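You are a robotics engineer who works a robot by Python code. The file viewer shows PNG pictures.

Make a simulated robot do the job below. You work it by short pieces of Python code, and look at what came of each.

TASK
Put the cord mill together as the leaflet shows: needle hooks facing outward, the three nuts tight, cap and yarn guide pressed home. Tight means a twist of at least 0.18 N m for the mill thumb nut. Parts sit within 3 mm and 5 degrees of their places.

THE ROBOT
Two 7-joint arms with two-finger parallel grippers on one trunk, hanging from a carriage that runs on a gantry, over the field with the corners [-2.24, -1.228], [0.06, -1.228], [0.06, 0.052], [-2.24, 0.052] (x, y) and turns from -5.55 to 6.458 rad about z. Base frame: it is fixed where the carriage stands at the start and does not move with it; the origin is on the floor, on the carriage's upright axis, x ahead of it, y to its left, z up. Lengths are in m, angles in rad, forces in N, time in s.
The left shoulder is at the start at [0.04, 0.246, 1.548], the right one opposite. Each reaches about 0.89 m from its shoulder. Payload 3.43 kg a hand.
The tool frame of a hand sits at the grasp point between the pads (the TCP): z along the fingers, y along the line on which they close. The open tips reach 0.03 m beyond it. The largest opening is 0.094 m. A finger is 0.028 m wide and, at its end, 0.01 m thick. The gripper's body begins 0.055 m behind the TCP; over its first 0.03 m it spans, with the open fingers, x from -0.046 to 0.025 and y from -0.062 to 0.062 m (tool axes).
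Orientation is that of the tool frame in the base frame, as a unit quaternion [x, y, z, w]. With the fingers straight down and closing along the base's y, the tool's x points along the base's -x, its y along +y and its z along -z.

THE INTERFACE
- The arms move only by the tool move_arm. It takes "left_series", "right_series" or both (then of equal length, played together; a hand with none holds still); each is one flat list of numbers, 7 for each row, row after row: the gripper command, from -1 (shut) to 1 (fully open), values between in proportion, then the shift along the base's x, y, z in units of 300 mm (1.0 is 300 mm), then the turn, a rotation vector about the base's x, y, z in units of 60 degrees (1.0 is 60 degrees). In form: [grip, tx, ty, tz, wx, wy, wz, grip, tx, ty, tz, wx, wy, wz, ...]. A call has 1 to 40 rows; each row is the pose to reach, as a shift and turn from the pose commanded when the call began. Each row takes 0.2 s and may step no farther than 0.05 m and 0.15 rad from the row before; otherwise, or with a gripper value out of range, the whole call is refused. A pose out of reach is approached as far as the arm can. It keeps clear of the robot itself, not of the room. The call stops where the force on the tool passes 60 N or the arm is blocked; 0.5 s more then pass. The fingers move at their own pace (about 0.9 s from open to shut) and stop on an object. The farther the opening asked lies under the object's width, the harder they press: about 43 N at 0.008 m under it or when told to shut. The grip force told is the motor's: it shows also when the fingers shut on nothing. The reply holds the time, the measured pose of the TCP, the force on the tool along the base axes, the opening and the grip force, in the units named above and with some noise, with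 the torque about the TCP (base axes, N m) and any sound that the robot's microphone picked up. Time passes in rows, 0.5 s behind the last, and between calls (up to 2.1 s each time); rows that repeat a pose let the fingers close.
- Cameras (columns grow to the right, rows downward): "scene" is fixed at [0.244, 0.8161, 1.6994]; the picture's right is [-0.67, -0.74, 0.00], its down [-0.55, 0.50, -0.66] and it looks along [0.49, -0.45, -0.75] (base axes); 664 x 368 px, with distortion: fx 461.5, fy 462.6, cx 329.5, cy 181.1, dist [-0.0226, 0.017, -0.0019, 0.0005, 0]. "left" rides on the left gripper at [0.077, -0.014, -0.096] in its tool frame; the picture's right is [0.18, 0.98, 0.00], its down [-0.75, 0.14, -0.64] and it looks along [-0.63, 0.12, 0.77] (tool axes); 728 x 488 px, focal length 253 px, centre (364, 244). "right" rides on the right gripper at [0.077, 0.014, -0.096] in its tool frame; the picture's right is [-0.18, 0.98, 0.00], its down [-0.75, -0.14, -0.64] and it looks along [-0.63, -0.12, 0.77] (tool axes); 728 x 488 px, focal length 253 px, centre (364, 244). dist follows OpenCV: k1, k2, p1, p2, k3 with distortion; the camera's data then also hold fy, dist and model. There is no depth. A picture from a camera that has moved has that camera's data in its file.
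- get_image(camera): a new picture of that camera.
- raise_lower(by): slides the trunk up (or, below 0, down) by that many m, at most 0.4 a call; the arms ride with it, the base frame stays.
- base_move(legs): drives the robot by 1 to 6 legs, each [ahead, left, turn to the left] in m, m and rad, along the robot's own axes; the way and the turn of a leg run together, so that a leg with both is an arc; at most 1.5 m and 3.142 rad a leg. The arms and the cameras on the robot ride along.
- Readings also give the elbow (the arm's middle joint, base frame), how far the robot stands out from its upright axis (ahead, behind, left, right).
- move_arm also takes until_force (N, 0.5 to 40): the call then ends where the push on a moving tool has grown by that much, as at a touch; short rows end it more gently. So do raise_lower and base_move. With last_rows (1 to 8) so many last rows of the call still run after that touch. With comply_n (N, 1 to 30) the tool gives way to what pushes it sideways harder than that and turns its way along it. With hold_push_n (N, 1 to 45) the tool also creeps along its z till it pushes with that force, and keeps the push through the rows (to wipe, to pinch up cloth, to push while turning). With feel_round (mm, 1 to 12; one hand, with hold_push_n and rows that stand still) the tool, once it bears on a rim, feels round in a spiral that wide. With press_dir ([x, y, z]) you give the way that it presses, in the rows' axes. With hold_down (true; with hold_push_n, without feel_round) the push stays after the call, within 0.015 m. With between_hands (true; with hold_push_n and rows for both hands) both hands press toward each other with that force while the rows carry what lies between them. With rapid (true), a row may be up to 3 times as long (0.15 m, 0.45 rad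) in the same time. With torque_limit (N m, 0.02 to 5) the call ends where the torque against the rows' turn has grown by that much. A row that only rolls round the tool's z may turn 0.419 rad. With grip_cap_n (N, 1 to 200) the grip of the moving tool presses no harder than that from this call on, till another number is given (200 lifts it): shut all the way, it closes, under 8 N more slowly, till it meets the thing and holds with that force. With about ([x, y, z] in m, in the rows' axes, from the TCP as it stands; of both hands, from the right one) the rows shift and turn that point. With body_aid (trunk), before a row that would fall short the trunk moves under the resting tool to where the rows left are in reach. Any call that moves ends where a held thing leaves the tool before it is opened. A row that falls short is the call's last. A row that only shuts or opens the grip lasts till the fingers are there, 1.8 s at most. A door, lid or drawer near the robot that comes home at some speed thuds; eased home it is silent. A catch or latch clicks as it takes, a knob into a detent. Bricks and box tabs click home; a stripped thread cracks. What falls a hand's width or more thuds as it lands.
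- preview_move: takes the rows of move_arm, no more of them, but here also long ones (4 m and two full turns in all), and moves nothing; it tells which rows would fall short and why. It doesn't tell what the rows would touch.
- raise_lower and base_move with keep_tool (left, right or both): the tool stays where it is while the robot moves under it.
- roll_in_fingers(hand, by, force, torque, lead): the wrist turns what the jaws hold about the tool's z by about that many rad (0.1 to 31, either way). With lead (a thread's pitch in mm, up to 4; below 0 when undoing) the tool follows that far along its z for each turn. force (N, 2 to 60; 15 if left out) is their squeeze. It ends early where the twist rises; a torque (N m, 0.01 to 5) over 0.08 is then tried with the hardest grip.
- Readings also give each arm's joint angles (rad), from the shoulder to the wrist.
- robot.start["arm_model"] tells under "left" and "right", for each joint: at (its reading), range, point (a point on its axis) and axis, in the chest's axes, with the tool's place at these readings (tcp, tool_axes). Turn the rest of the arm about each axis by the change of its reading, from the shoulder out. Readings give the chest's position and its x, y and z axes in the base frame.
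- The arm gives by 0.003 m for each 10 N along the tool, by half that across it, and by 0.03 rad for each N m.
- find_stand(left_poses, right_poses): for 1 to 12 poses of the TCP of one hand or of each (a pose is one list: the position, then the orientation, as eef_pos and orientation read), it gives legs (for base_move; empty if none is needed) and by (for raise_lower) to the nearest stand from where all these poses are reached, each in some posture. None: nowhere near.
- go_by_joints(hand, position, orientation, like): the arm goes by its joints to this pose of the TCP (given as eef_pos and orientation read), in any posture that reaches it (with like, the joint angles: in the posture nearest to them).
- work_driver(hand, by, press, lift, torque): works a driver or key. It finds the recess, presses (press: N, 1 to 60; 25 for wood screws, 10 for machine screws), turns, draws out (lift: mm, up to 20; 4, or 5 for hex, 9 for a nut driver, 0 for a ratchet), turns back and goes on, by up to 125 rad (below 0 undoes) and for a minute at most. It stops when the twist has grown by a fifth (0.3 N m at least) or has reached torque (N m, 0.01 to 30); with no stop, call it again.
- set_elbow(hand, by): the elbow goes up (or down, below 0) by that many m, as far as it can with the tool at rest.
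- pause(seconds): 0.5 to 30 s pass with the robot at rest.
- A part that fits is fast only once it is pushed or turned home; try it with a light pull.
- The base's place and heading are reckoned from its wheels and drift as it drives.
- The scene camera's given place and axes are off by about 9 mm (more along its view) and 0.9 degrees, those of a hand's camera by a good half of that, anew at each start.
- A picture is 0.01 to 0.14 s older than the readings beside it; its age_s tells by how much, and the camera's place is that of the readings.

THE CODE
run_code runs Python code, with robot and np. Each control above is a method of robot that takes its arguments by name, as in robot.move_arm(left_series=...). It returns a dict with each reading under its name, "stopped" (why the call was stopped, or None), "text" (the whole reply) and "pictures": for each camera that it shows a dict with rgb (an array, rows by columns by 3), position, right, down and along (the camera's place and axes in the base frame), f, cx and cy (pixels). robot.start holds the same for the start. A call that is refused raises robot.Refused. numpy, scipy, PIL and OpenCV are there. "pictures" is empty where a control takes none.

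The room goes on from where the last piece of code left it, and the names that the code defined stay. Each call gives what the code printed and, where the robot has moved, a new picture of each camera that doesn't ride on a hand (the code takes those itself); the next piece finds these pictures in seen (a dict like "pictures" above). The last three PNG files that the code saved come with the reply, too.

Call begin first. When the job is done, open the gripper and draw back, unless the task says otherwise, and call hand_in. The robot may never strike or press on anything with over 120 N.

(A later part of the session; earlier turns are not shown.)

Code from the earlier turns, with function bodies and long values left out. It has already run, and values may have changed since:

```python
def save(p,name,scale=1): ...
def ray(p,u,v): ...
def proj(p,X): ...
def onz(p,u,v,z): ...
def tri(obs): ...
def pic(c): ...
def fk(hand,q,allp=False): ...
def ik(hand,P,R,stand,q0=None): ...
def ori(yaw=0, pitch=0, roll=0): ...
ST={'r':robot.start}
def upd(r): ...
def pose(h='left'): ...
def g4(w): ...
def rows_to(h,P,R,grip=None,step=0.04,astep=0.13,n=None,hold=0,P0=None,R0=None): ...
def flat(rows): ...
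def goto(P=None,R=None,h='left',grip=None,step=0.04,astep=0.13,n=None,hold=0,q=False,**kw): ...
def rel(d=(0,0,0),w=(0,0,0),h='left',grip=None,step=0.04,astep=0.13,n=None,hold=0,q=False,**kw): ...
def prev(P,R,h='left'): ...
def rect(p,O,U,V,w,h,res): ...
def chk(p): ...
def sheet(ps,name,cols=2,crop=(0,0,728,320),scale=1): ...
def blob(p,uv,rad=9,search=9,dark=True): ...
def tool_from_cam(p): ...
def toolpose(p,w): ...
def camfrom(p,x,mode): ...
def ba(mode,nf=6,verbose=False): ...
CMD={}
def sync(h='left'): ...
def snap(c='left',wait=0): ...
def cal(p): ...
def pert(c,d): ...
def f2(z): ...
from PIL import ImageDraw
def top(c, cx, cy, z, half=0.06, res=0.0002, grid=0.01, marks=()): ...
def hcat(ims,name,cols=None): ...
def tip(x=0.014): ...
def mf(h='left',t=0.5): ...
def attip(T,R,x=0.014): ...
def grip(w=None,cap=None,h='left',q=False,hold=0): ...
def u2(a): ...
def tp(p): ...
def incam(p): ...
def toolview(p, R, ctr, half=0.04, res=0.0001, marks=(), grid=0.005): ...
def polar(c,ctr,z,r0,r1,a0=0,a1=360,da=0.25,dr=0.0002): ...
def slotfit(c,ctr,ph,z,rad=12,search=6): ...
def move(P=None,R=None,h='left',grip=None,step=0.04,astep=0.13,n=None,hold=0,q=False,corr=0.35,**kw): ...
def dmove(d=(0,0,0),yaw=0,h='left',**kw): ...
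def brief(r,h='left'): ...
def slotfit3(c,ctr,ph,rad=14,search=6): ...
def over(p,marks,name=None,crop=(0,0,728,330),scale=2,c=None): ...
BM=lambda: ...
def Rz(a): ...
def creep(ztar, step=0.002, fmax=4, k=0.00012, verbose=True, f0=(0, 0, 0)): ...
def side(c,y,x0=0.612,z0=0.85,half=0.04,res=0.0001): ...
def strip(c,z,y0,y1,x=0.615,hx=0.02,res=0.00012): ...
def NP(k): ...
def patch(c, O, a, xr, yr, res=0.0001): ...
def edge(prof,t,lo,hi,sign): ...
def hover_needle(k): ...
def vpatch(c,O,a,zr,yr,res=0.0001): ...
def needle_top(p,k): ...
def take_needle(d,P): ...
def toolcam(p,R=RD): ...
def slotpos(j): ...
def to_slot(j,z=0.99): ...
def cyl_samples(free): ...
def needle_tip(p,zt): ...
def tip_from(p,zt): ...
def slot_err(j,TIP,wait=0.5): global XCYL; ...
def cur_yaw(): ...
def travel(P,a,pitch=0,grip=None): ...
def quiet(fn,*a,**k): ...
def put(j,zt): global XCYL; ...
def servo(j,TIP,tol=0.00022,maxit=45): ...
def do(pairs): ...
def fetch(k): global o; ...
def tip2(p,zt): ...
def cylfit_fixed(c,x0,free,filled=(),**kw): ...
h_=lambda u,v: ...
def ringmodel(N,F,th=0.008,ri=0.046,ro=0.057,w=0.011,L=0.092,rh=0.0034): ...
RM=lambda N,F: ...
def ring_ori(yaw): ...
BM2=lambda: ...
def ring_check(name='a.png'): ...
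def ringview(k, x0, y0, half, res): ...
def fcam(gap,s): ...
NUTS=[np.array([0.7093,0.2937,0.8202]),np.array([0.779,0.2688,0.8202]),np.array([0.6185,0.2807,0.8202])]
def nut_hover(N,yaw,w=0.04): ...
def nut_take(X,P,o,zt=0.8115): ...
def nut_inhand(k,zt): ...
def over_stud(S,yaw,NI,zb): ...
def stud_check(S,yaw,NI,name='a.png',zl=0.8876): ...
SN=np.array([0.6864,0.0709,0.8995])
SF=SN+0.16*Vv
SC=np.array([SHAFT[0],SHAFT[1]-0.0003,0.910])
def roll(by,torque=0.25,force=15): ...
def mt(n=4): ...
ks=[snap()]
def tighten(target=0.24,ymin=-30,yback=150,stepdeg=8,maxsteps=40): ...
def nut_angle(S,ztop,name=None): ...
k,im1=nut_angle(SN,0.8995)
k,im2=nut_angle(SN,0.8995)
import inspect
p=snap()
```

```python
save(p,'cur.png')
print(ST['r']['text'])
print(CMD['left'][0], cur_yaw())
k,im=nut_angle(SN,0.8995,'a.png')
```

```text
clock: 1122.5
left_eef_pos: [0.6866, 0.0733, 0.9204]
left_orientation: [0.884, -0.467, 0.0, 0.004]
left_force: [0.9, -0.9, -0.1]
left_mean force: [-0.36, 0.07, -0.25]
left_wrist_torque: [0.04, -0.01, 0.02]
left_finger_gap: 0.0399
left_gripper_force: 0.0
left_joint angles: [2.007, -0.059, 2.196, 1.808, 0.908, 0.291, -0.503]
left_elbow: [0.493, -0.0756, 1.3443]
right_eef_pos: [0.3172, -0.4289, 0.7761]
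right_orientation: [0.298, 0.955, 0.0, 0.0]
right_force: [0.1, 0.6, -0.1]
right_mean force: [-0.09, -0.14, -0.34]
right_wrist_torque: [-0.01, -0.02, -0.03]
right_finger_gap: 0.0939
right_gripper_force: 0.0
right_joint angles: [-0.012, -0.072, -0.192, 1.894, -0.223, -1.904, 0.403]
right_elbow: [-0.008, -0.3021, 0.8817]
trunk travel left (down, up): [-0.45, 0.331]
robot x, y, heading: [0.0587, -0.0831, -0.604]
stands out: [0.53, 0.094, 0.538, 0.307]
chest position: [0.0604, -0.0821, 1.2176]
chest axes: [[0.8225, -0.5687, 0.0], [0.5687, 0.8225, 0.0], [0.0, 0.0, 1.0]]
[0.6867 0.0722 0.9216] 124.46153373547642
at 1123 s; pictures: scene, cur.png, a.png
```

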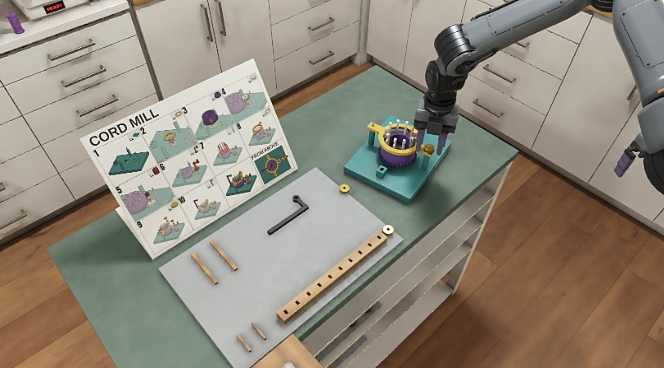

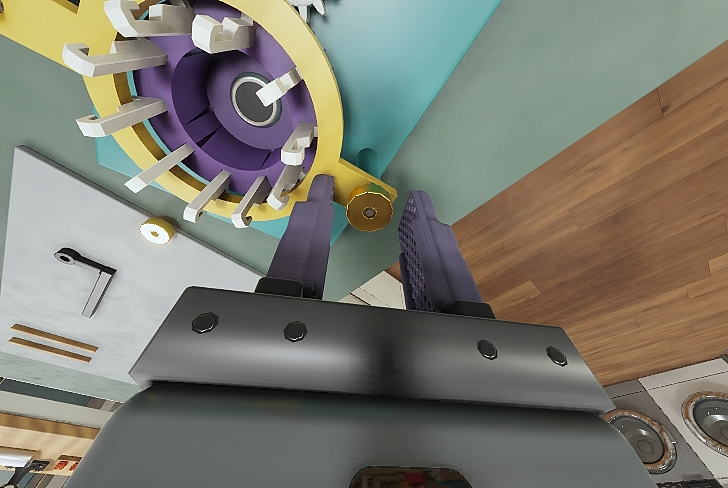

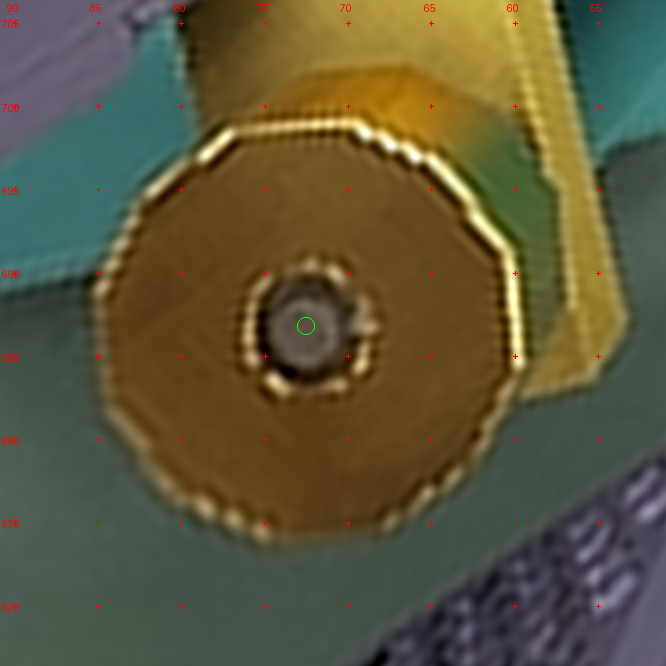

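```python
T0,F0=mt(4);print('free',T0.round(3),F0.round(2))
r=grip(None,cap=200)
T_,F_=mt(4);print('shut',T_.round(3),F_.round(2),ST['r']['left_finger_gap'],ST['r']['left_gripper_force'])
if np.linalg.norm(F_)>1.5:
    dmove(F_*np.array([0.00012,0.00012,0.0002]),q=True);T_,F_=mt(4);print('relax',T_.round(3),F_.round(2))
for i in range(4):
    r=dmove([0,0,0],yaw=-2,n=1,hold=1,q=True);T_,F_=mt(4)
    print('  yaw %.1f'%cur_yaw(),T_.round(3),F_.round(1),ST['r']['left_finger_gap'],[l for l in r['text'].split('\n') if 'heard' in l] or '')
    if T_[2]>0.21 or 'heard' in r['text']: break
k,im=nut_angle(SN,0.8995,'a.png');save(k,'cur.png')
```

```text
free [-0.008  0.     0.01 ] [-0.06 -0.08  0.14]
left P [0.6864 0.0731 0.9204] ypr [124.3  -0.2   0.4] F [-1.3, -0.8, 0.3] T [0.03, 0.05, 0.05] gap 0.0238 gf 43.0 
shut [-0.028  0.052  0.062] [-0.82 -0.68  0.23] 0.0238 42.8
  yaw 122.5 [ 0.012 -0.008  0.17 ] [-1.3  1.1  0.3] 0.024 
  yaw 120.5 [ 0.018 -0.002  0.145] [-2.4  1.7  0.4] 0.024 
  yaw 118.5 [0.015 0.05  0.155] [-0.1  0.   0.2] 0.024 
  yaw 116.5 [0.018 0.025 0.17 ] [0.1 0.1 0.3] 0.024
at 1139 s; pictures: scene, a.png, cur.png
```

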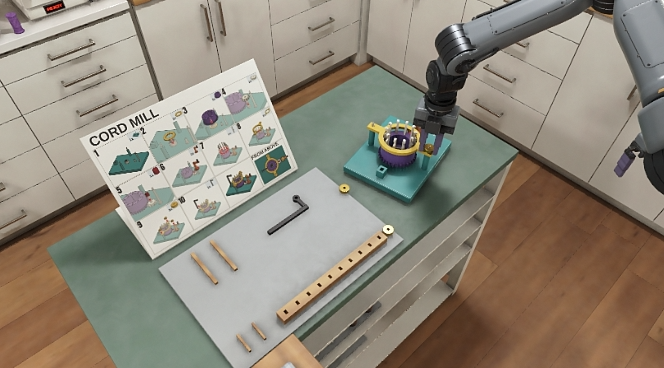

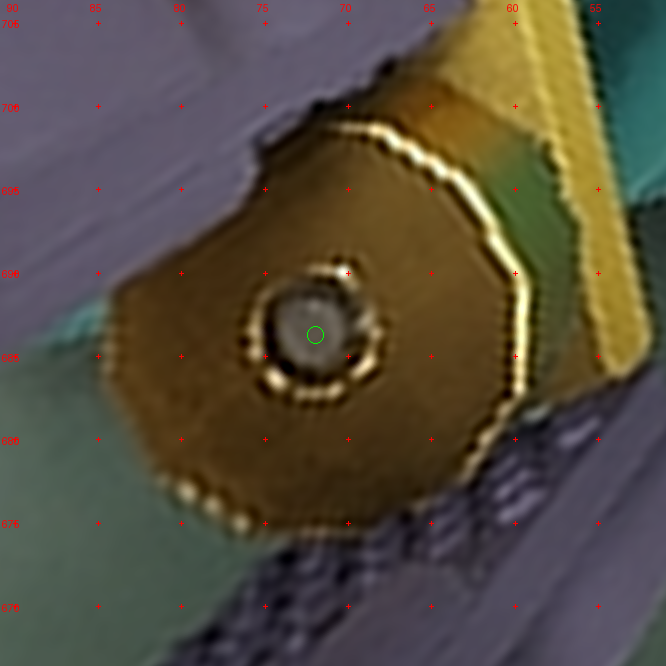

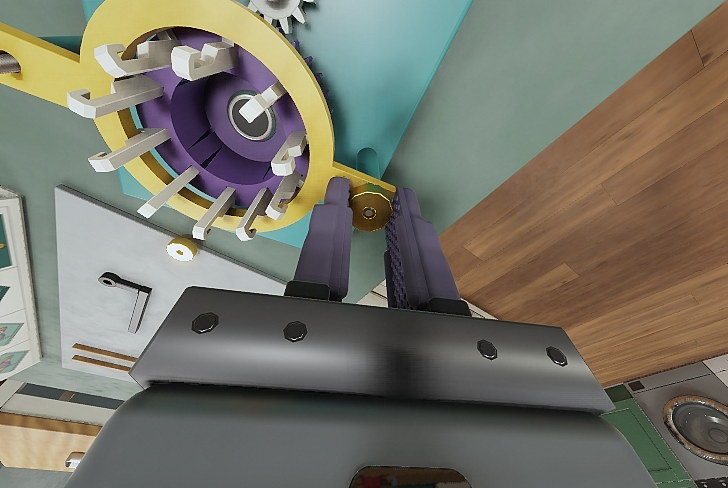

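```python
a=top(cal(p),0.74,0.05,0.824,half=0.13,res=0.0004,grid=0.02);b=top(cal(k),0.74,0.05,0.824,half=0.13,res=0.0004,grid=0.02)
hcat([a,b],'a.png')
a=top(cal(p),0.77,0.09,0.8876,half=0.1,res=0.0003,grid=0.02);b=top(cal(k),0.77,0.09,0.8876,half=0.1,res=0.0003,grid=0.02)
hcat([a,b],'b.png')
```

```text
at 1139 s; pictures: a.png, b.png
```

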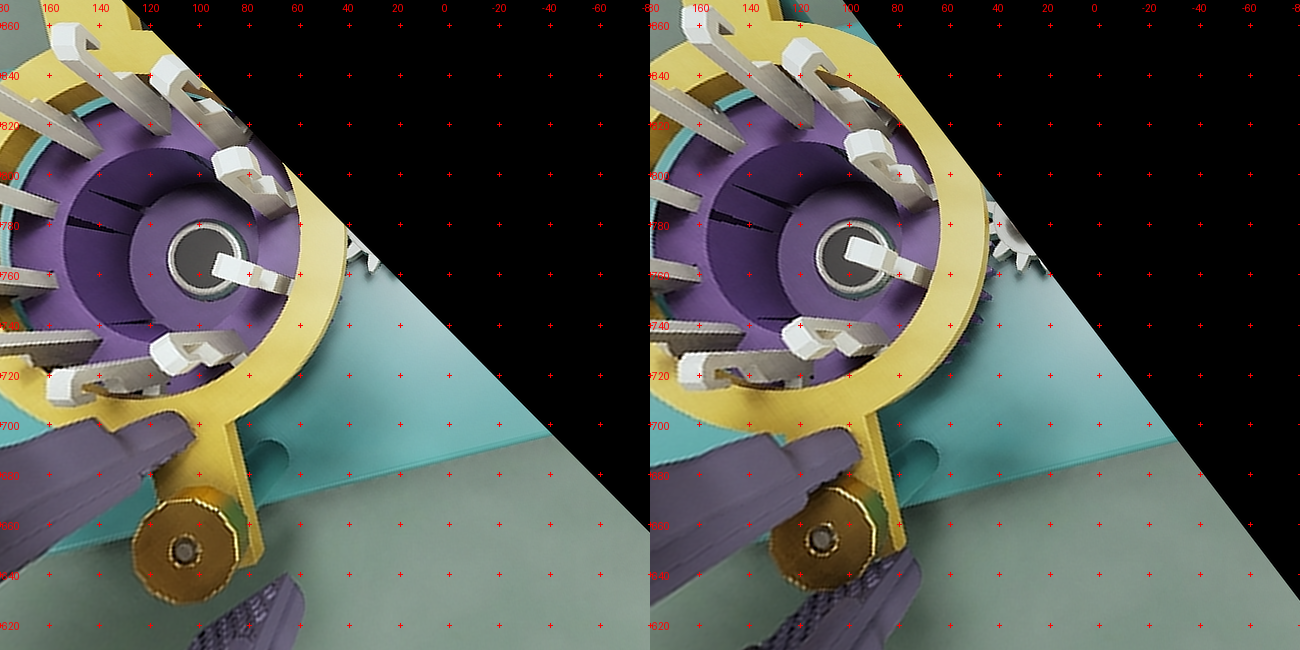

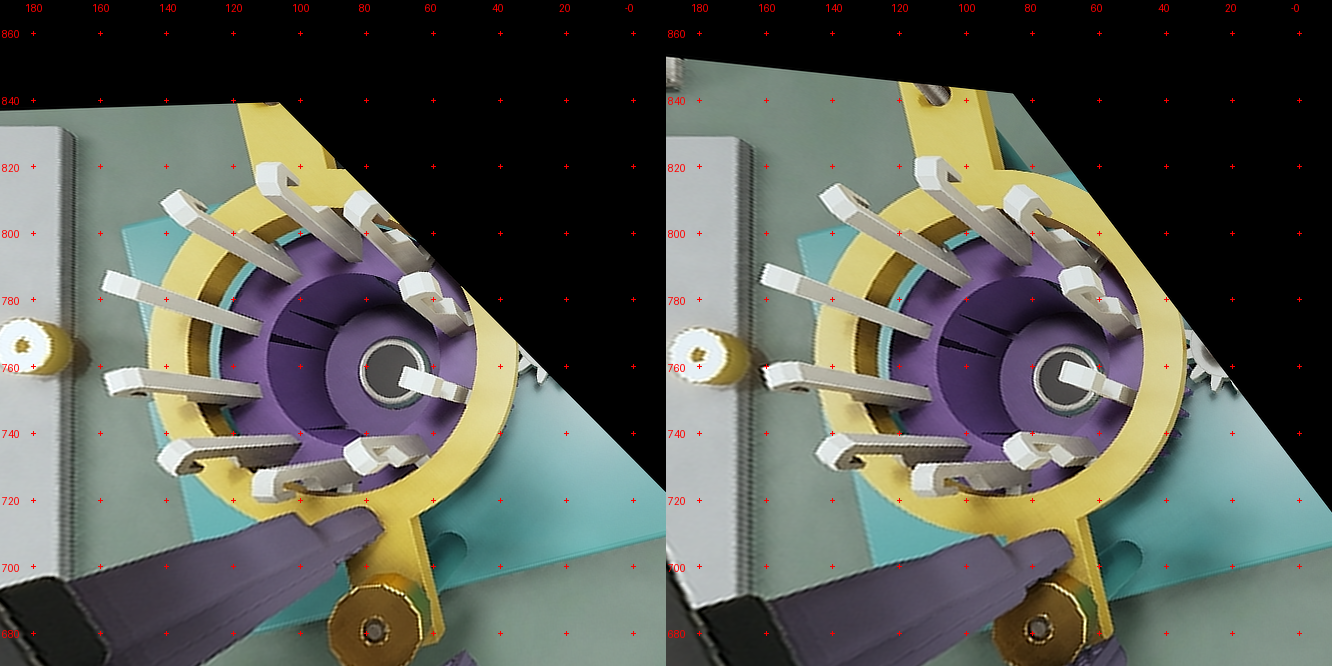

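```python
def tight2(n=8,stepdeg=4,target=0.225):
    for i in range(n):
        r=dmove([0,0,0],yaw=-stepdeg,n=2,hold=2,q=True);T1=r['left_wrist_torque'];T_,F_=mt(4)
        hd=[l for l in r['text'].split('\n') if 'heard' in l]
        print('  yaw %.1f'%cur_yaw(),T1[2],T_.round(3),F_.round(1),ST['r']['left_finger_gap'],hd or '')
        if T_[2]>target or hd: return True
        if np.linalg.norm(F_)>2: dmove(F_*np.array([0.00012,0.00012,0.0002]),q=True)
    return False
tight2(6)
k2,im=nut_angle(SN,0.8995,'a.png')
a=top(cal(k),0.74,0.05,0.824,half=0.13,res=0.0004,grid=0.02);b=top(cal(k2),0.74,0.05,0.824,half=0.13,res=0.0004,grid=0.02)
hcat([a,b],'b.png')
```

```text
yaw 112.5 0.34 [ 0.01  -0.018  0.14 ] [-0.3  0.5  0.4] 0.0242 
  yaw 108.5 0.31 [ 0.018 -0.008  0.155] [-0.2  0.8  0.2] 0.0241 
  yaw 104.5 0.2 [-0.055 -0.038  0.145] [ 1.8  0.  -3.4] 0.0246 
  yaw 100.5 0.44 [ 0.002 -0.01   0.16 ] [0.9 0.2 0.1] 0.0247 
  yaw 96.5 0.23 [ 0.058 -0.023  0.12 ] [-1.2  1.4 -0.2] 0.0248 
  yaw 92.5 0.28 [-0.002 -0.028  0.145] [0.9 0.  0.1] 0.0248
at 1158 s; pictures: scene, a.png, b.png
```

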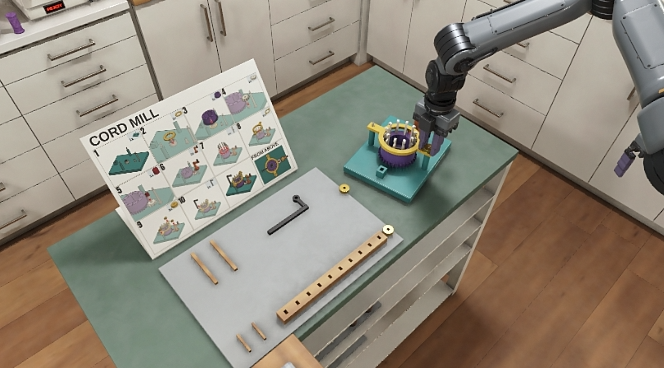

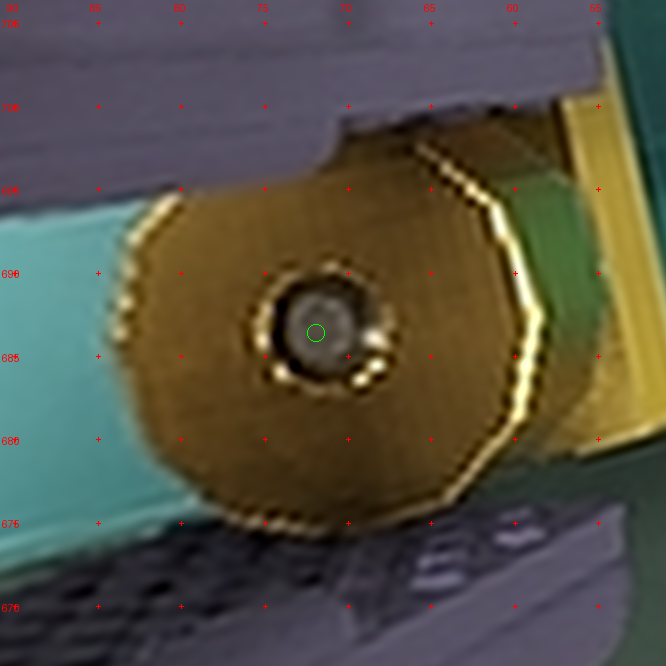

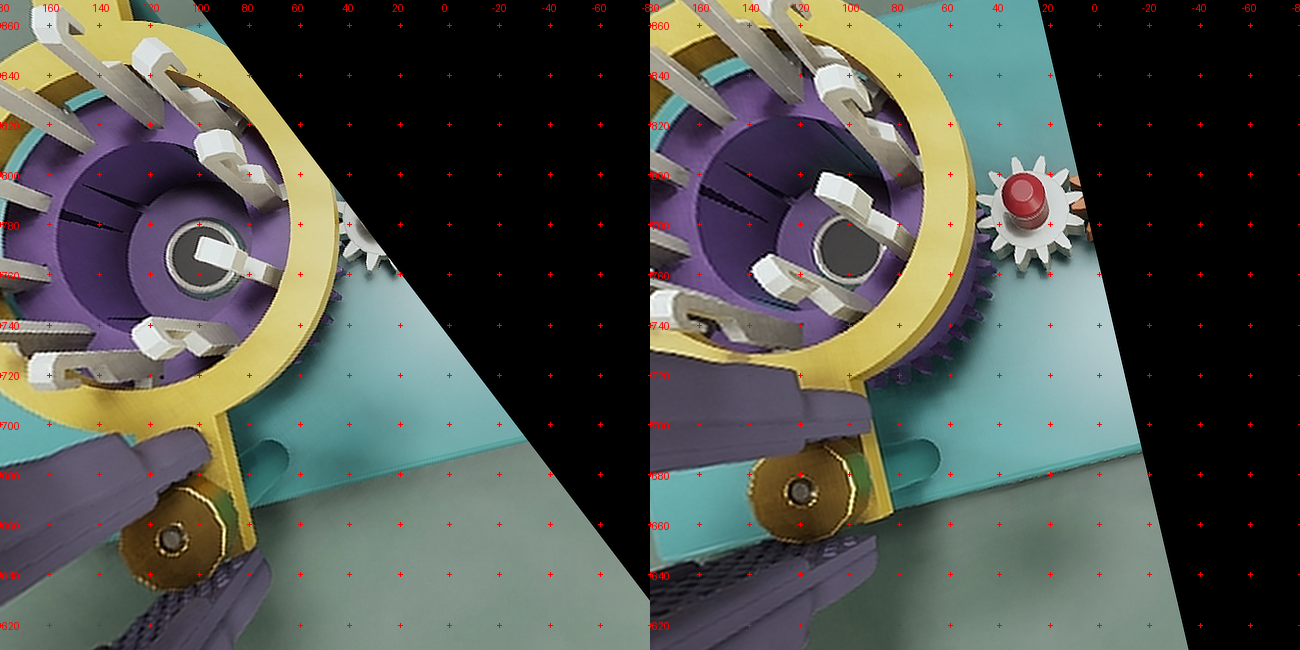

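```python
from scipy.ndimage import map_coordinates,gaussian_filter
from scipy.optimize import minimize
def nut_fit(kk,S,ztop,a0=-110,a1=10,name=None,rf=0.0121):
    c=cal(kk);res=0.00006;half=0.02
    im=top(c,S[0],S[1],ztop,half=half,res=res,grid=0);A=np.asarray(im).astype(float).sum(2)
    G=gaussian_filter(A,2)-gaussian_filter(A,8)
    def samp(X,M): return map_coordinates(M,[(S[0]+half-X[:,0])/res,(S[1]+half-X[:,1])/res],order=1)
    ang=np.radians(np.arange(a0,a1,1.0));u=np.c_[np.cos(ang),np.sin(ang)]
    ts=np.arange(0.0100,0.0150,0.00003)
    rr=np.array([ts[np.argmax(samp(S[:2]+ts[:,None]*v,G))] for v in u]);pts=S[:2]+rr[:,None]*u
    best=None
    for ph in np.arange(0,30,0.25):
        ctr=S[:2].copy();r0=rf
        for it in range(6):
            d=pts-ctr;an=np.degrees(np.arctan2(d[:,1],d[:,0]));nn=np.radians(np.round((an-ph)/30)*30+ph);n_=np.c_[np.cos(nn),np.sin(nn)]
            e=(d*n_).sum(1)-r0;w=1/(1+(e/0.0002)**2) if it>1 else np.ones(len(e))
            J=np.c_[n_,np.ones(len(e))];J=np.vstack([J*w[:,None],[0,0,2]]);x=np.linalg.lstsq(J,np.r_[e*w,2*(rf-r0)],rcond=None)[0];ctr=ctr+x[:2];r0+=x[2]
        s=np.log(1+(e/0.0001)**2).mean()
        if best is None or s<best[0]: best=(s,ph,ctr,r0)
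    s,ph,ctr,r0=best
    d=ImageDraw.Draw(im);V=[ctr+r0/np.cos(np.radians(15))*u2(ph+15+30*i)[:2] for i in range(13)]
    d.line([((S[1]+half-q[1])/res,(S[0]+half-q[0])/res) for q in V],fill=(0,255,0))
    print('phase %.2f ctr %s r %.4f s %.2f'%(ph,ctr.round(4),r0,s));return im
hcat([nut_fit(p,SN,0.8995,-100,40),nut_fit(k,SN,0.8995,-120,0),nut_fit(k2,SN,0.8995,-150,-35)],'a.png')
```

```text
phase 5.25 ctr [0.6867 0.0722] r 0.0122 s 0.67
phase 28.50 ctr [0.6866 0.0718] r 0.0122 s 0.60
phase 19.25 ctr [0.6866 0.0712] r 0.0120 s 0.40
at 1158 s; pictures: a.png
```

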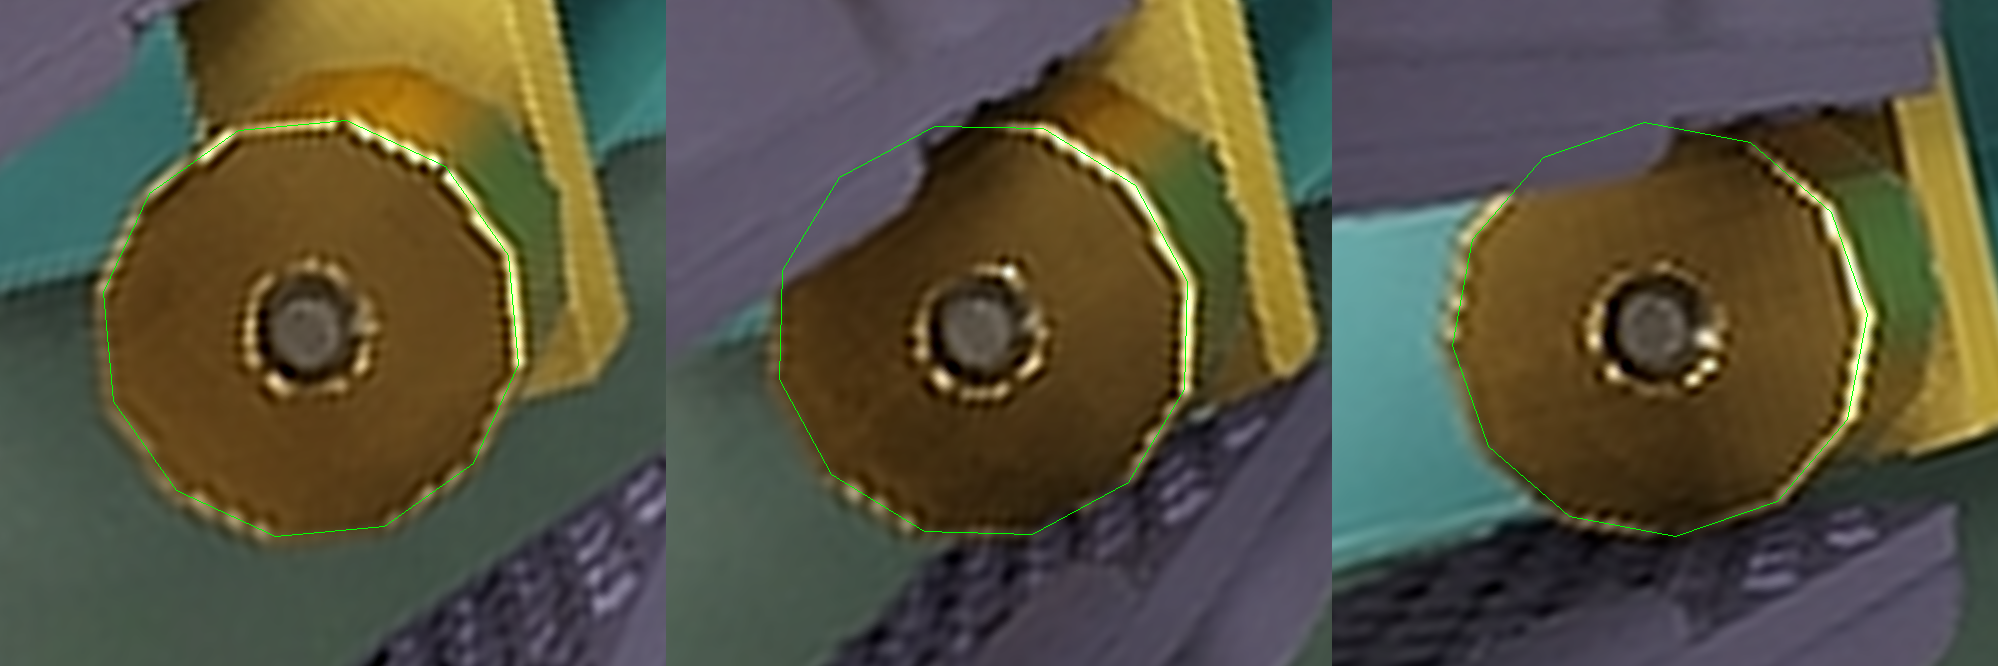

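```python
grip(0.032,cap=200,q=True)
dmove(yaw=112-cur_yaw(),q=True);dmove(yaw=109.25-cur_yaw(),q=True)
k3=snap(wait=0.5);nut_fit(k3,SN,0.8995,-130,0)
print(pose()[0],CMD['left'][0])
r=grip(None,cap=200)
def series(n=4):
    out=[]
    for i in range(n):
        r=upd(robot.pause(seconds=0.5));out.append((r['clock'],r['left_wrist_torque'][2]))
    return out
print(series(3),ST['r']['left_mean force'])
for i in range(4):
    t0=ST['r']['clock'];r=dmove(yaw=-0.7,n=1,q=True)
    print('yaw %.1f'%cur_yaw(),t0,(r['clock'],r['left_wrist_torque'][2]),series(4),ST['r']['left_finger_gap'],[l for l in r['text'].split('\n') if 'heard' in l] or '')
k4=snap();nut_fit(k4,SN,0.8995,-130,-10).save('a.png')
```

```text
phase 19.75 ctr [0.687  0.0708] r 0.0121 s 0.57
[0.6866 0.0705 0.9191] [0.6869 0.0722 0.9209]
left P [0.6867 0.0705 0.9191] ypr [109.4  -0.3   0.2] F [-0.1, 0.3, -0.2] T [0.04, -0.03, 0.05] gap 0.0241 gf 43.0 
[(1162.3, 0.11), (1162.8, 0.02), (1163.3, 0.05)] [0.3, 0.04, -0.21]
yaw 108.5 1163.3 (1163.7, 0.43) [(1164.2, 0.23), (1164.7, 0.15), (1165.2, 0.17), (1165.8, 0.11)] 0.0241 
yaw 107.9 1165.8 (1166.4, 0.36) [(1166.9, 0.16), (1167.4, 0.16), (1167.9, 0.17), (1168.4, 0.16)] 0.0241 
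yaw 107.2 1168.4 (1169.4, 0.29) [(1169.9, 0.17), (1170.4, 0.13), (1170.9, 0.16), (1171.5, 0.17)] 0.0241 
yaw 106.5 1171.5 (1171.8, 0.47) [(1172.3, 0.22), (1172.8, 0.16), (1173.3, 0.13), (1173.8, 0.17)] 0.0241 
phase 16.50 ctr [0.687  0.0703] r 0.0121 s 0.65
at 1174 s; pictures: scene, a.png
```

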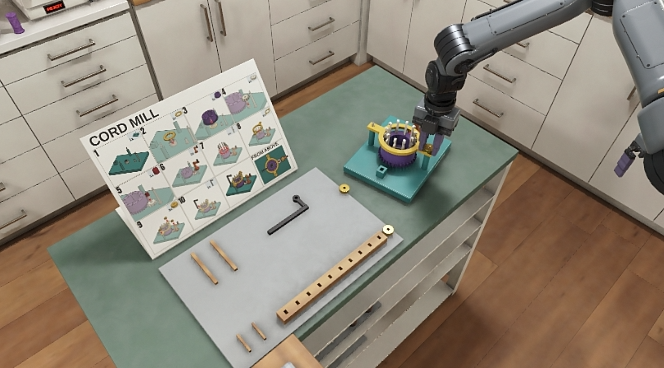

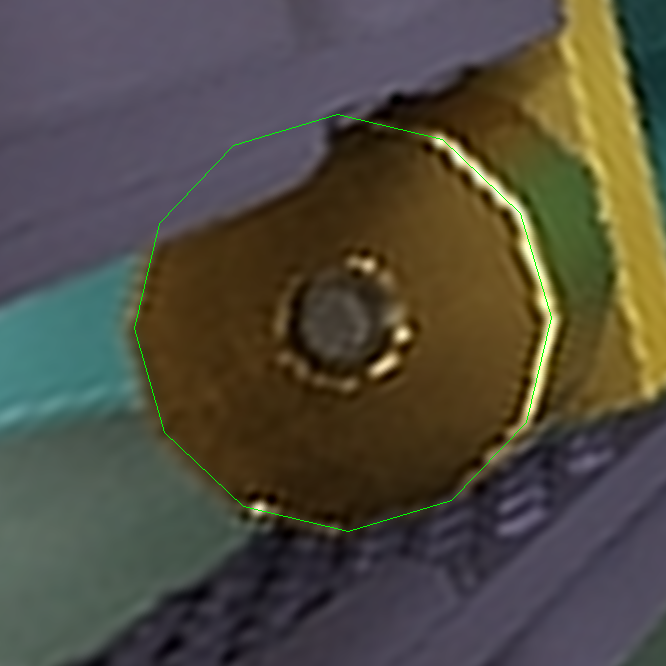

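```python
def edge_dir(kk):
    c=cal(kk);res=0.0002;half=0.08;cx,cy=0.68,0.02
    A=np.asarray(top(c,cx,cy,0.824,half=half,res=res,grid=0)).astype(float)
    G=gaussian_filter(A[...,2]-A[...,0],1.5);pts=[]
    for y in np.arange(-0.01,0.06,0.002):
        u=int((cy+half-y)/res);x0=0.683-(y-0.02)*0.24;v0=int((cx+half-x0)/res)
        seg=G[v0-50:v0+50,u]
        if A[v0-50:v0+50,u].sum(1).min()<30: continue
        g=-np.gradient(seg);j=np.argmax(g);pts.append((y,cx+half-(v0-50+j)*res))
    pts=np.array(pts);m=np.polyfit(pts[:,0]-0.03,pts[:,1],1);return np.degrees(np.arctan(m[0])).round(2),m[1].round(4),len(pts)
for n_,kk in zip('p k k2 k3 k4'.split(),[p,k,k2,k3,k4]): print(n_,edge_dir(kk))
a=top(cal(p),0.74,0.05,0.824,half=0.13,res=0.0004,grid=0.02);b=top(cal(k4),0.74,0.05,0.824,half=0.13,res=0.0004,grid=0.02)
hcat([a,b],'b.png')
print(ST['r']['text'])
```

```text
p (np.float64(-13.46), np.float64(0.6791), 35)
k (np.float64(-13.44), np.float64(0.6791), 35)
k2 (np.float64(-13.54), np.float64(0.6788), 35)
k3 (np.float64(-13.34), np.float64(0.6792), 35)
k4 (np.float64(-13.44), np.float64(0.6791), 35)
clock: 1173.8
left_eef_pos: [0.6867, 0.0705, 0.9191]
left_orientation: [0.803, -0.597, 0.001, 0.003]
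left_force: [1.5, 0.3, -2.8]
left_mean force: [1.92, 0.33, -3.59]
left_wrist_torque: [0.0, 0.0, 0.17]
left_finger_gap: 0.0241
left_gripper_force: 42.8
left_joint angles: [1.976, -0.079, 2.159, 1.798, 0.955, 0.278, -0.787]
left_elbow: [0.4945, -0.0864, 1.3316]
right_eef_pos: [0.3164, -0.4281, 0.7761]
right_orientation: [0.298, 0.955, 0.0, 0.0]
right_force: [0.3, 0.3, -0.7]
right_mean force: [-0.25, 0.43, -0.2]
right_wrist_torque: [-0.02, -0.03, 0.03]
right_finger_gap: 0.0939
right_gripper_force: 0.0
right_joint angles: [-0.012, -0.072, -0.192, 1.895, -0.223, -1.904, 0.403]
right_elbow: [-0.0095, -0.2974, 0.8798]
trunk travel left (down, up): [-0.45, 0.331]
robot x, y, heading: [0.0587, -0.0831, -0.604]
stands out: [0.524, 0.094, 0.537, 0.308]
chest position: [0.0586, -0.082, 1.2176]
chest axes: [[0.8225, -0.5687, -0.0001], [0.5687, 0.8225, -0.0002], [0.0002, 0.0001, 1.0]]
at 1174 s; pictures: b.png
```

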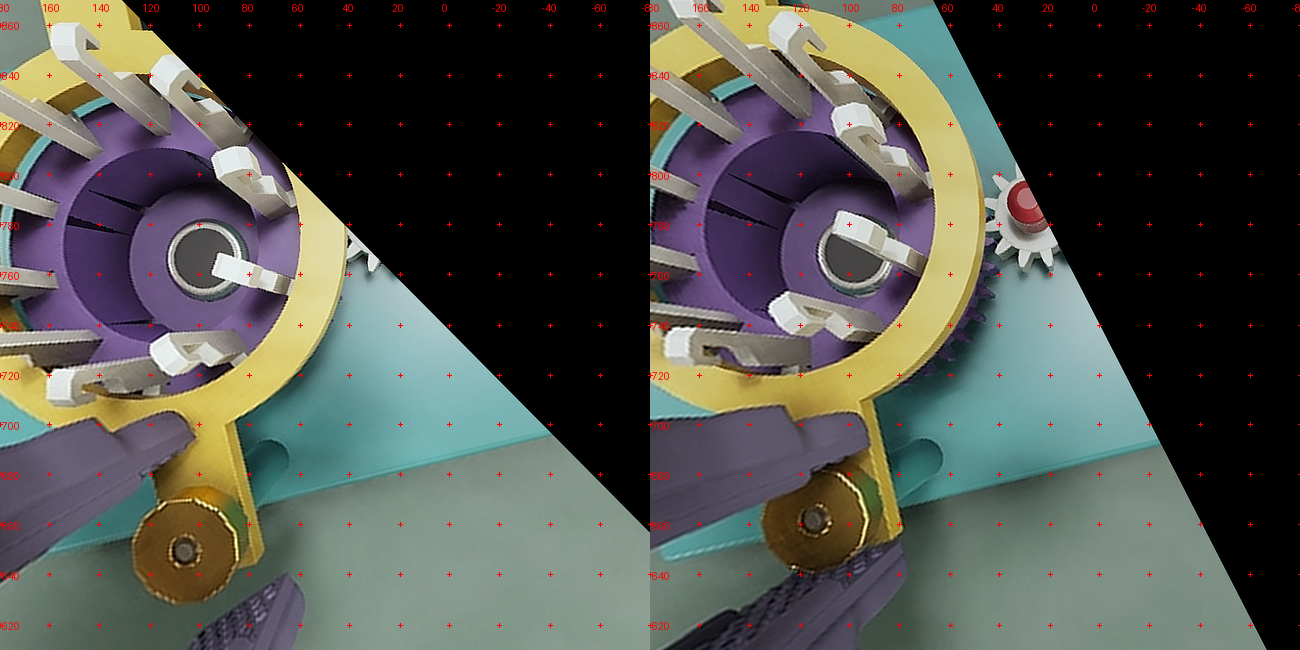

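```python
HEARD=[]
_upd0=upd
def upd(r):
    for l in r.get('text','').split('\n'):
        if 'heard' in l: HEARD.append((r.get('clock'),l));print('   >>>',r.get('clock'),l)
    return _upd0(r)
print(series(2));upd(robot.pause(seconds=8));s=series(8);print(np.mean([x[1] for x in s]),ST['r']['left_mean force'])
def slowturn(deg,rate=1.5):
    n=int(round(abs(deg)/rate/0.2));r=dmove(yaw=-deg,n=n,q=True);t1=r['left_wrist_torque'][2]
    upd(robot.pause(seconds=1.0));T_,F_=mt(6)
    print('  yaw %.1f moving %.2f settled %.3f'%(cur_yaw(),t1,T_[2]),F_.round(1),ST['r']['left_finger_gap'],r['stopped'] or '')
    if np.linalg.norm(F_)>2: dmove(F_*np.array([0.00012,0.00012,0.0002]),q=True)
    return T_[2]
for i in range(4):
    if slowturn(8,1.2)>0.22 or HEARD: break
k5=snap();nut_fit(k5,SN,0.8995,cur_yaw()-240,cur_yaw()-125).save('a.png');print(edge_dir(k5))
```

```text
[(1174.4, 0.11), (1174.9, 0.16)]
0.13625 [1.84, 0.31, -3.24]
  yaw 98.5 moving 0.49 settled 0.150 [ 0.9  0.2 -0.2] 0.0241 
  yaw 90.5 moving 0.29 settled 0.162 [ 2.8  0.4 -3.3] 0.0241 
  yaw 82.5 moving 0.42 settled 0.282 [ 1.4  0.5 -0.7] 0.0247 
phase 1.00 ctr [0.6866 0.0705] r 0.0121 s 0.65
(np.float64(-13.52), np.float64(0.6784), 35)
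at 1220 s; pictures: scene, a.png
```

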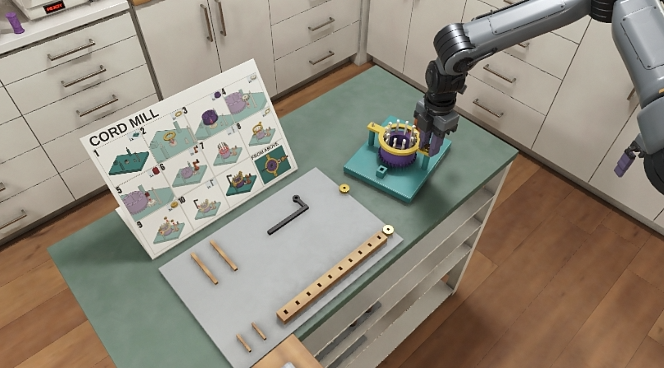

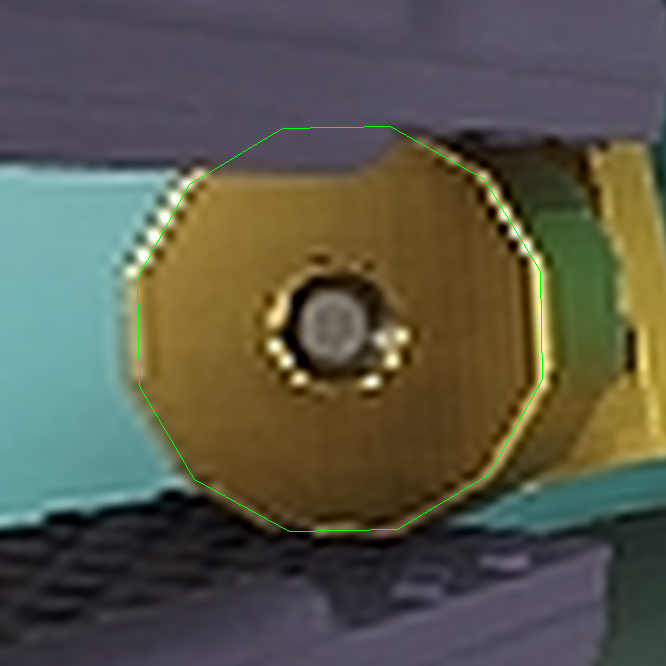

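```python
upd(robot.pause(seconds=3));print(mt(6))
grip(0.032,cap=200,q=True)
dmove(yaw=94-cur_yaw(),q=True);dmove(yaw=91-cur_yaw(),q=True)
k6=snap(wait=0.5);nut_fit(k6,SN,0.8995,-150,-30)
r=grip(None,cap=200);print(mt(4))
for i in range(4):
    r=dmove(yaw=-0.4,n=1,q=True);s=series(8);print('%.1f'%cur_yaw(),r['left_wrist_torque'][2],[x[1] for x in s],ST['r']['left_finger_gap'])
    if np.mean([x[1] for x in s[3:]])>0.24: break
k7=snap();nut_fit(k7,SN,0.8995,-150,-35).save('a.png')
```

```text
(array([ 0.  , -0.07,  0.22]), array([ 1.4967,  0.5917, -0.16  ]))
phase 1.25 ctr [0.6862 0.0713] r 0.0122 s 0.34
left P [0.6857 0.0712 0.9196] ypr [90.8 -0.5  0.2] F [-2.3, -0.2, 0.8] T [0.02, 0.04, 0.0] gap 0.0237 gf 43.5 
(array([-0.0075,  0.005 ,  0.0775]), array([-1.295 , -0.14  ,  0.3625]))
90.6 0.32 [0.28, 0.23, 0.3, 0.32, 0.28, 0.27, 0.28, 0.22] 0.0237
phase 1.25 ctr [0.6861 0.0714] r 0.0122 s 0.40
at 1237 s; pictures: scene, a.png
```

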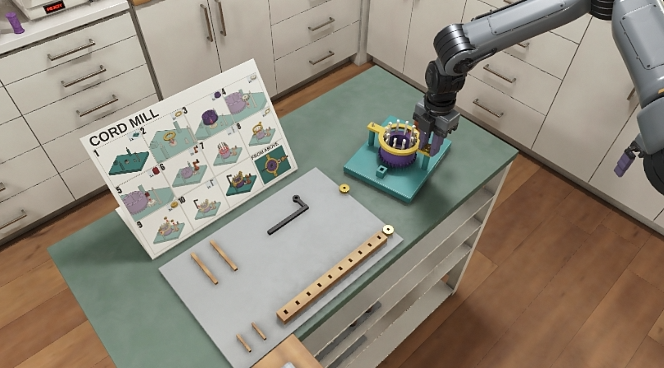

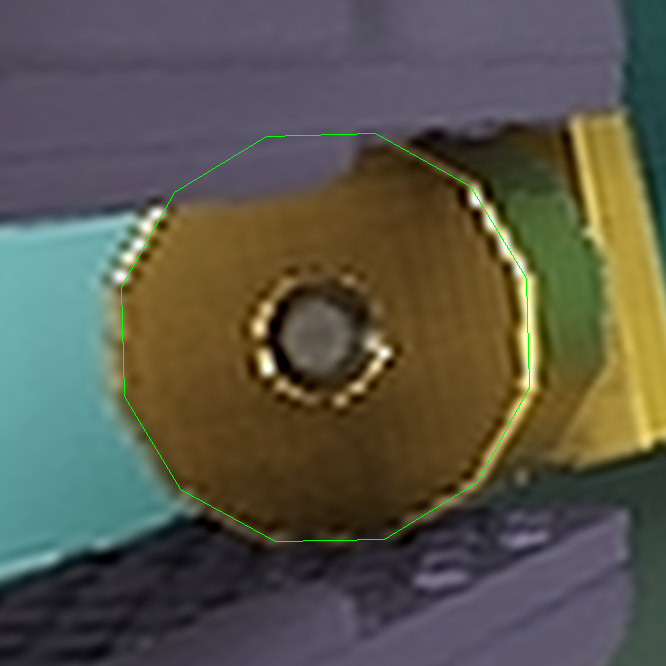

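```python
dmove(yaw=0.4,n=1,q=True);grip(0.036,cap=200,q=True)
r=dmove([0,0,0.065],step=0.01,q=True);sync()
k,P,o=nut_hover(NUTS[1],90)
save(k,'cur.png');print(NUTS[1])
```

```text
[0.7803 0.268  0.8611]
[0.779  0.2688 0.8202]
at 1244 s; pictures: scene, a.png, cur.png
```

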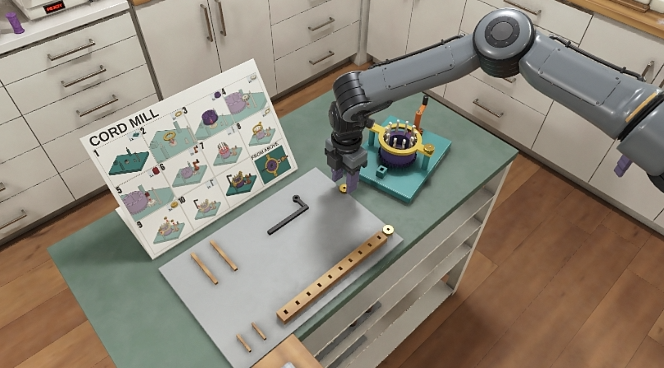

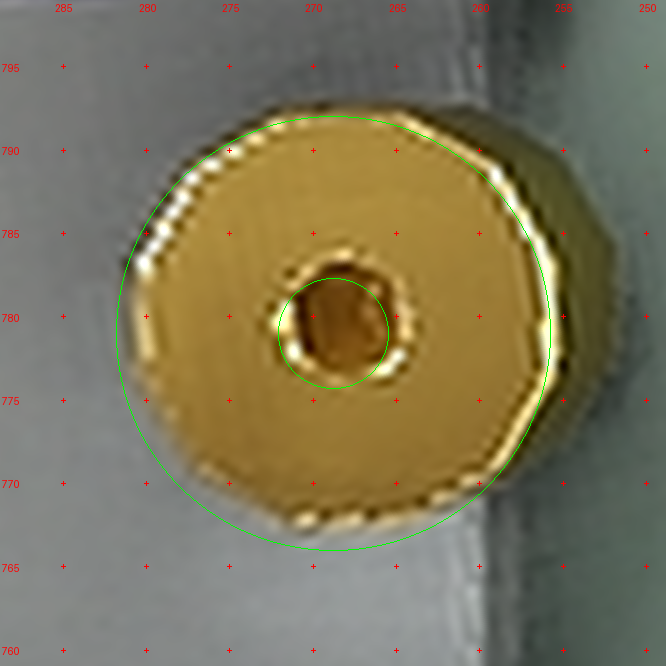

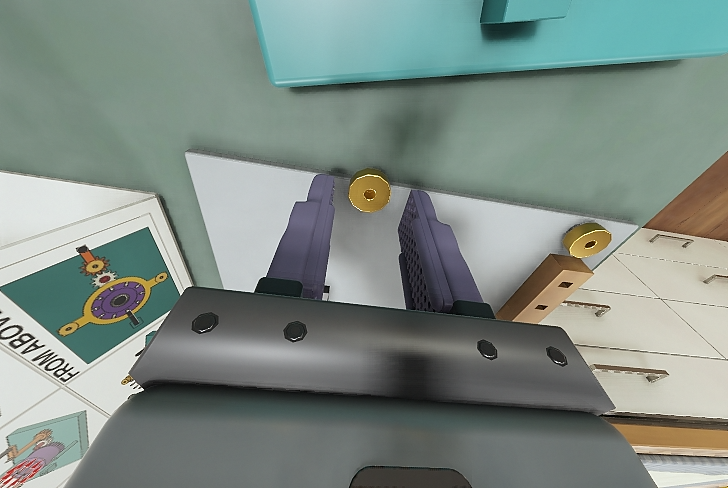

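```python
z2,k2=nut_take([0.7800,0.2680],P,o)
NI=nut_inhand(k2,z2-0.8202);print(NI,z2,z2-0.8082)
```

```text
[-0.0007  0.     -0.0196]
left P [0.7774 0.2695 0.8414] ypr [89.5  0.2 -0.1] F [0.4, 0.0, 0.1] T [-0.04, -0.02, 0.03] gap 0.0248 gf 24.3 
[-0.17  0.12 -0.51]
[0.7781 0.2694 0.8422]
[-0.0001 -0.0003 -0.022 ] 0.8421680409273025 0.033968040927302434
at 1249 s; pictures: scene, a.png
```

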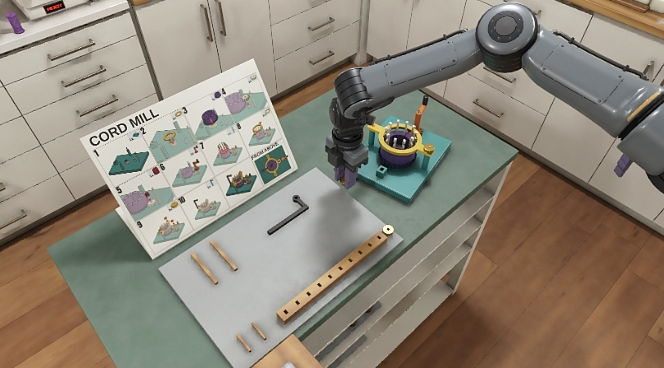

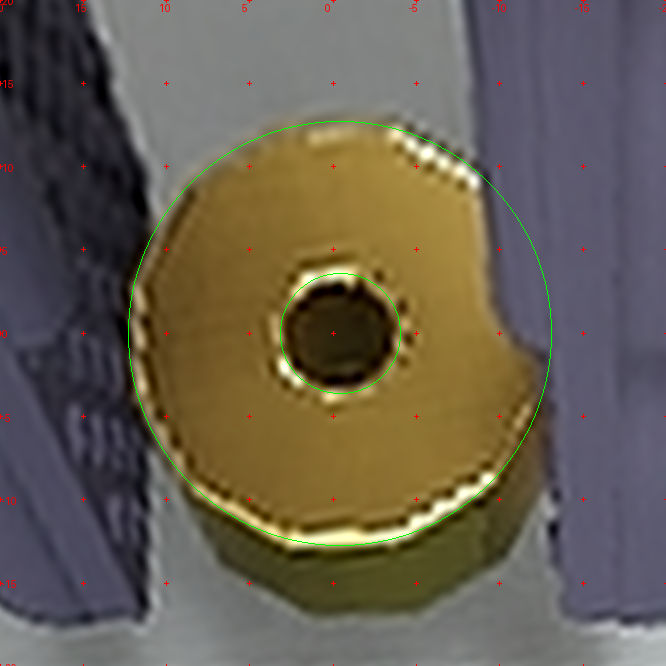

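```python
print(SF,SN,SC)
zb=0.034
o=over_stud(SF,103.5,NI,zb)
e=stud_check(SF,103.5,NI)
k=snap();save(k,'cur.png')
```

```text
[0.842  0.1083 0.8995] [0.6864 0.0709 0.8995] [ 0.788  -0.0094  0.91  ]
[1.946, 0.347, 2.264, 1.037, 0.986, 0.7, -0.637]
nut - stud [0.5965 0.7591] z 0.9637022948660231
at 1253 s; pictures: scene, a.png, cur.png
```

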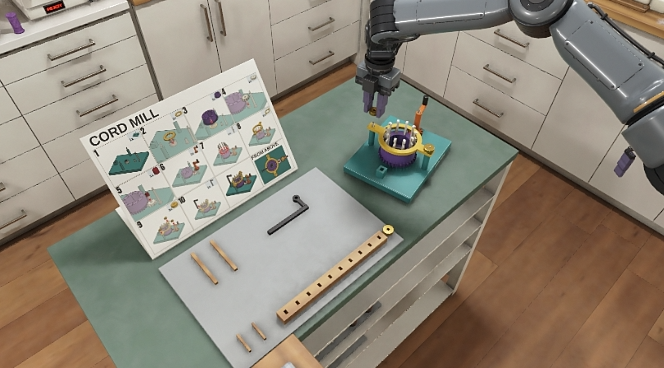

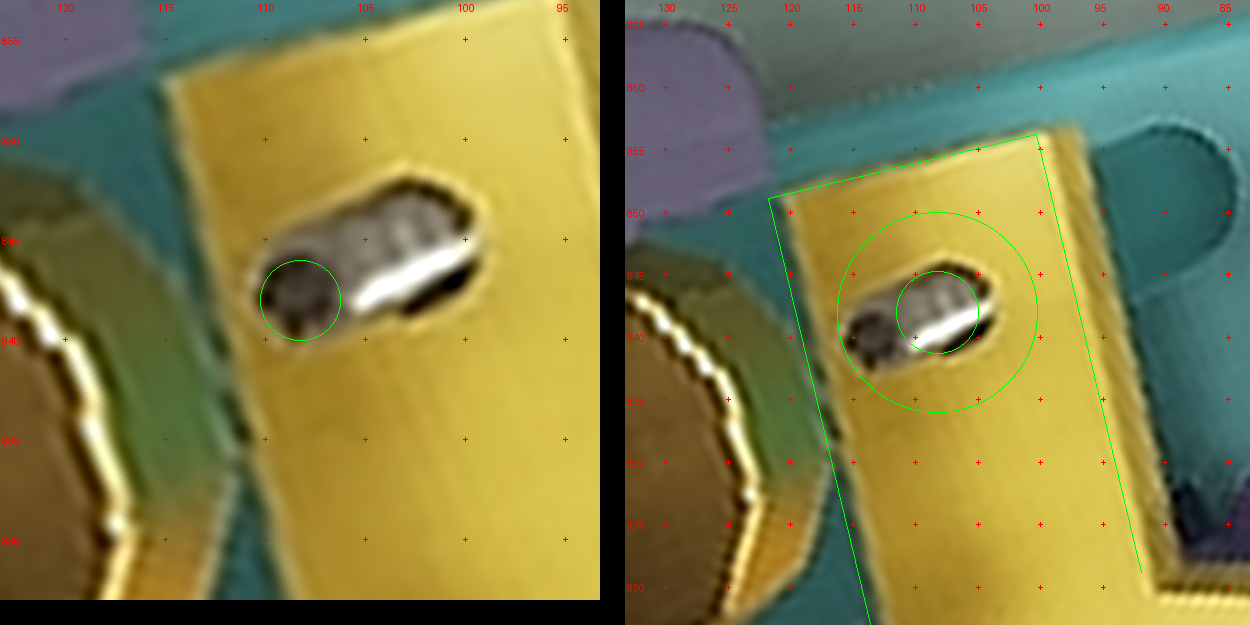

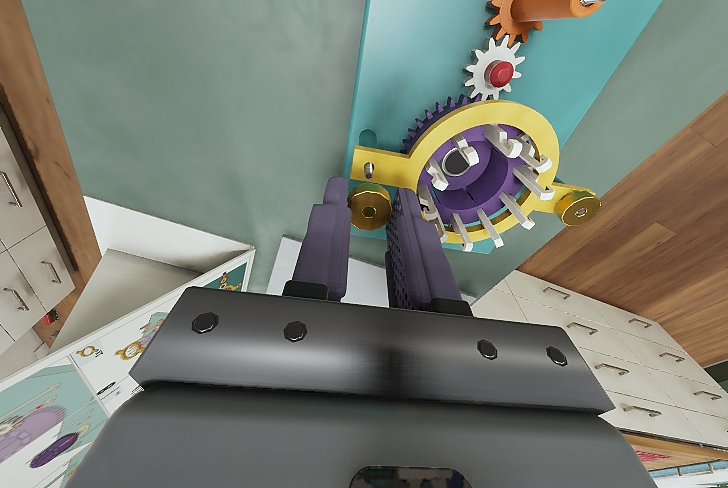

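```python
dmove([-0.0005,-0.0007,-0.012],step=0.004,q=True)
e=stud_check(SF,103.5,NI)
dmove([-e[0]*0.7,-e[1]*0.7,-0.008],step=0.004,q=True)
e=stud_check(SF,103.5,NI,'b.png')
```

```text
nut - stud [-0.6889  0.2779] z 0.9508368817296968
nut - stud [ 0.6246 -0.8467] z 0.942778128986115
at 1256 s; pictures: scene, a.png, b.png
```

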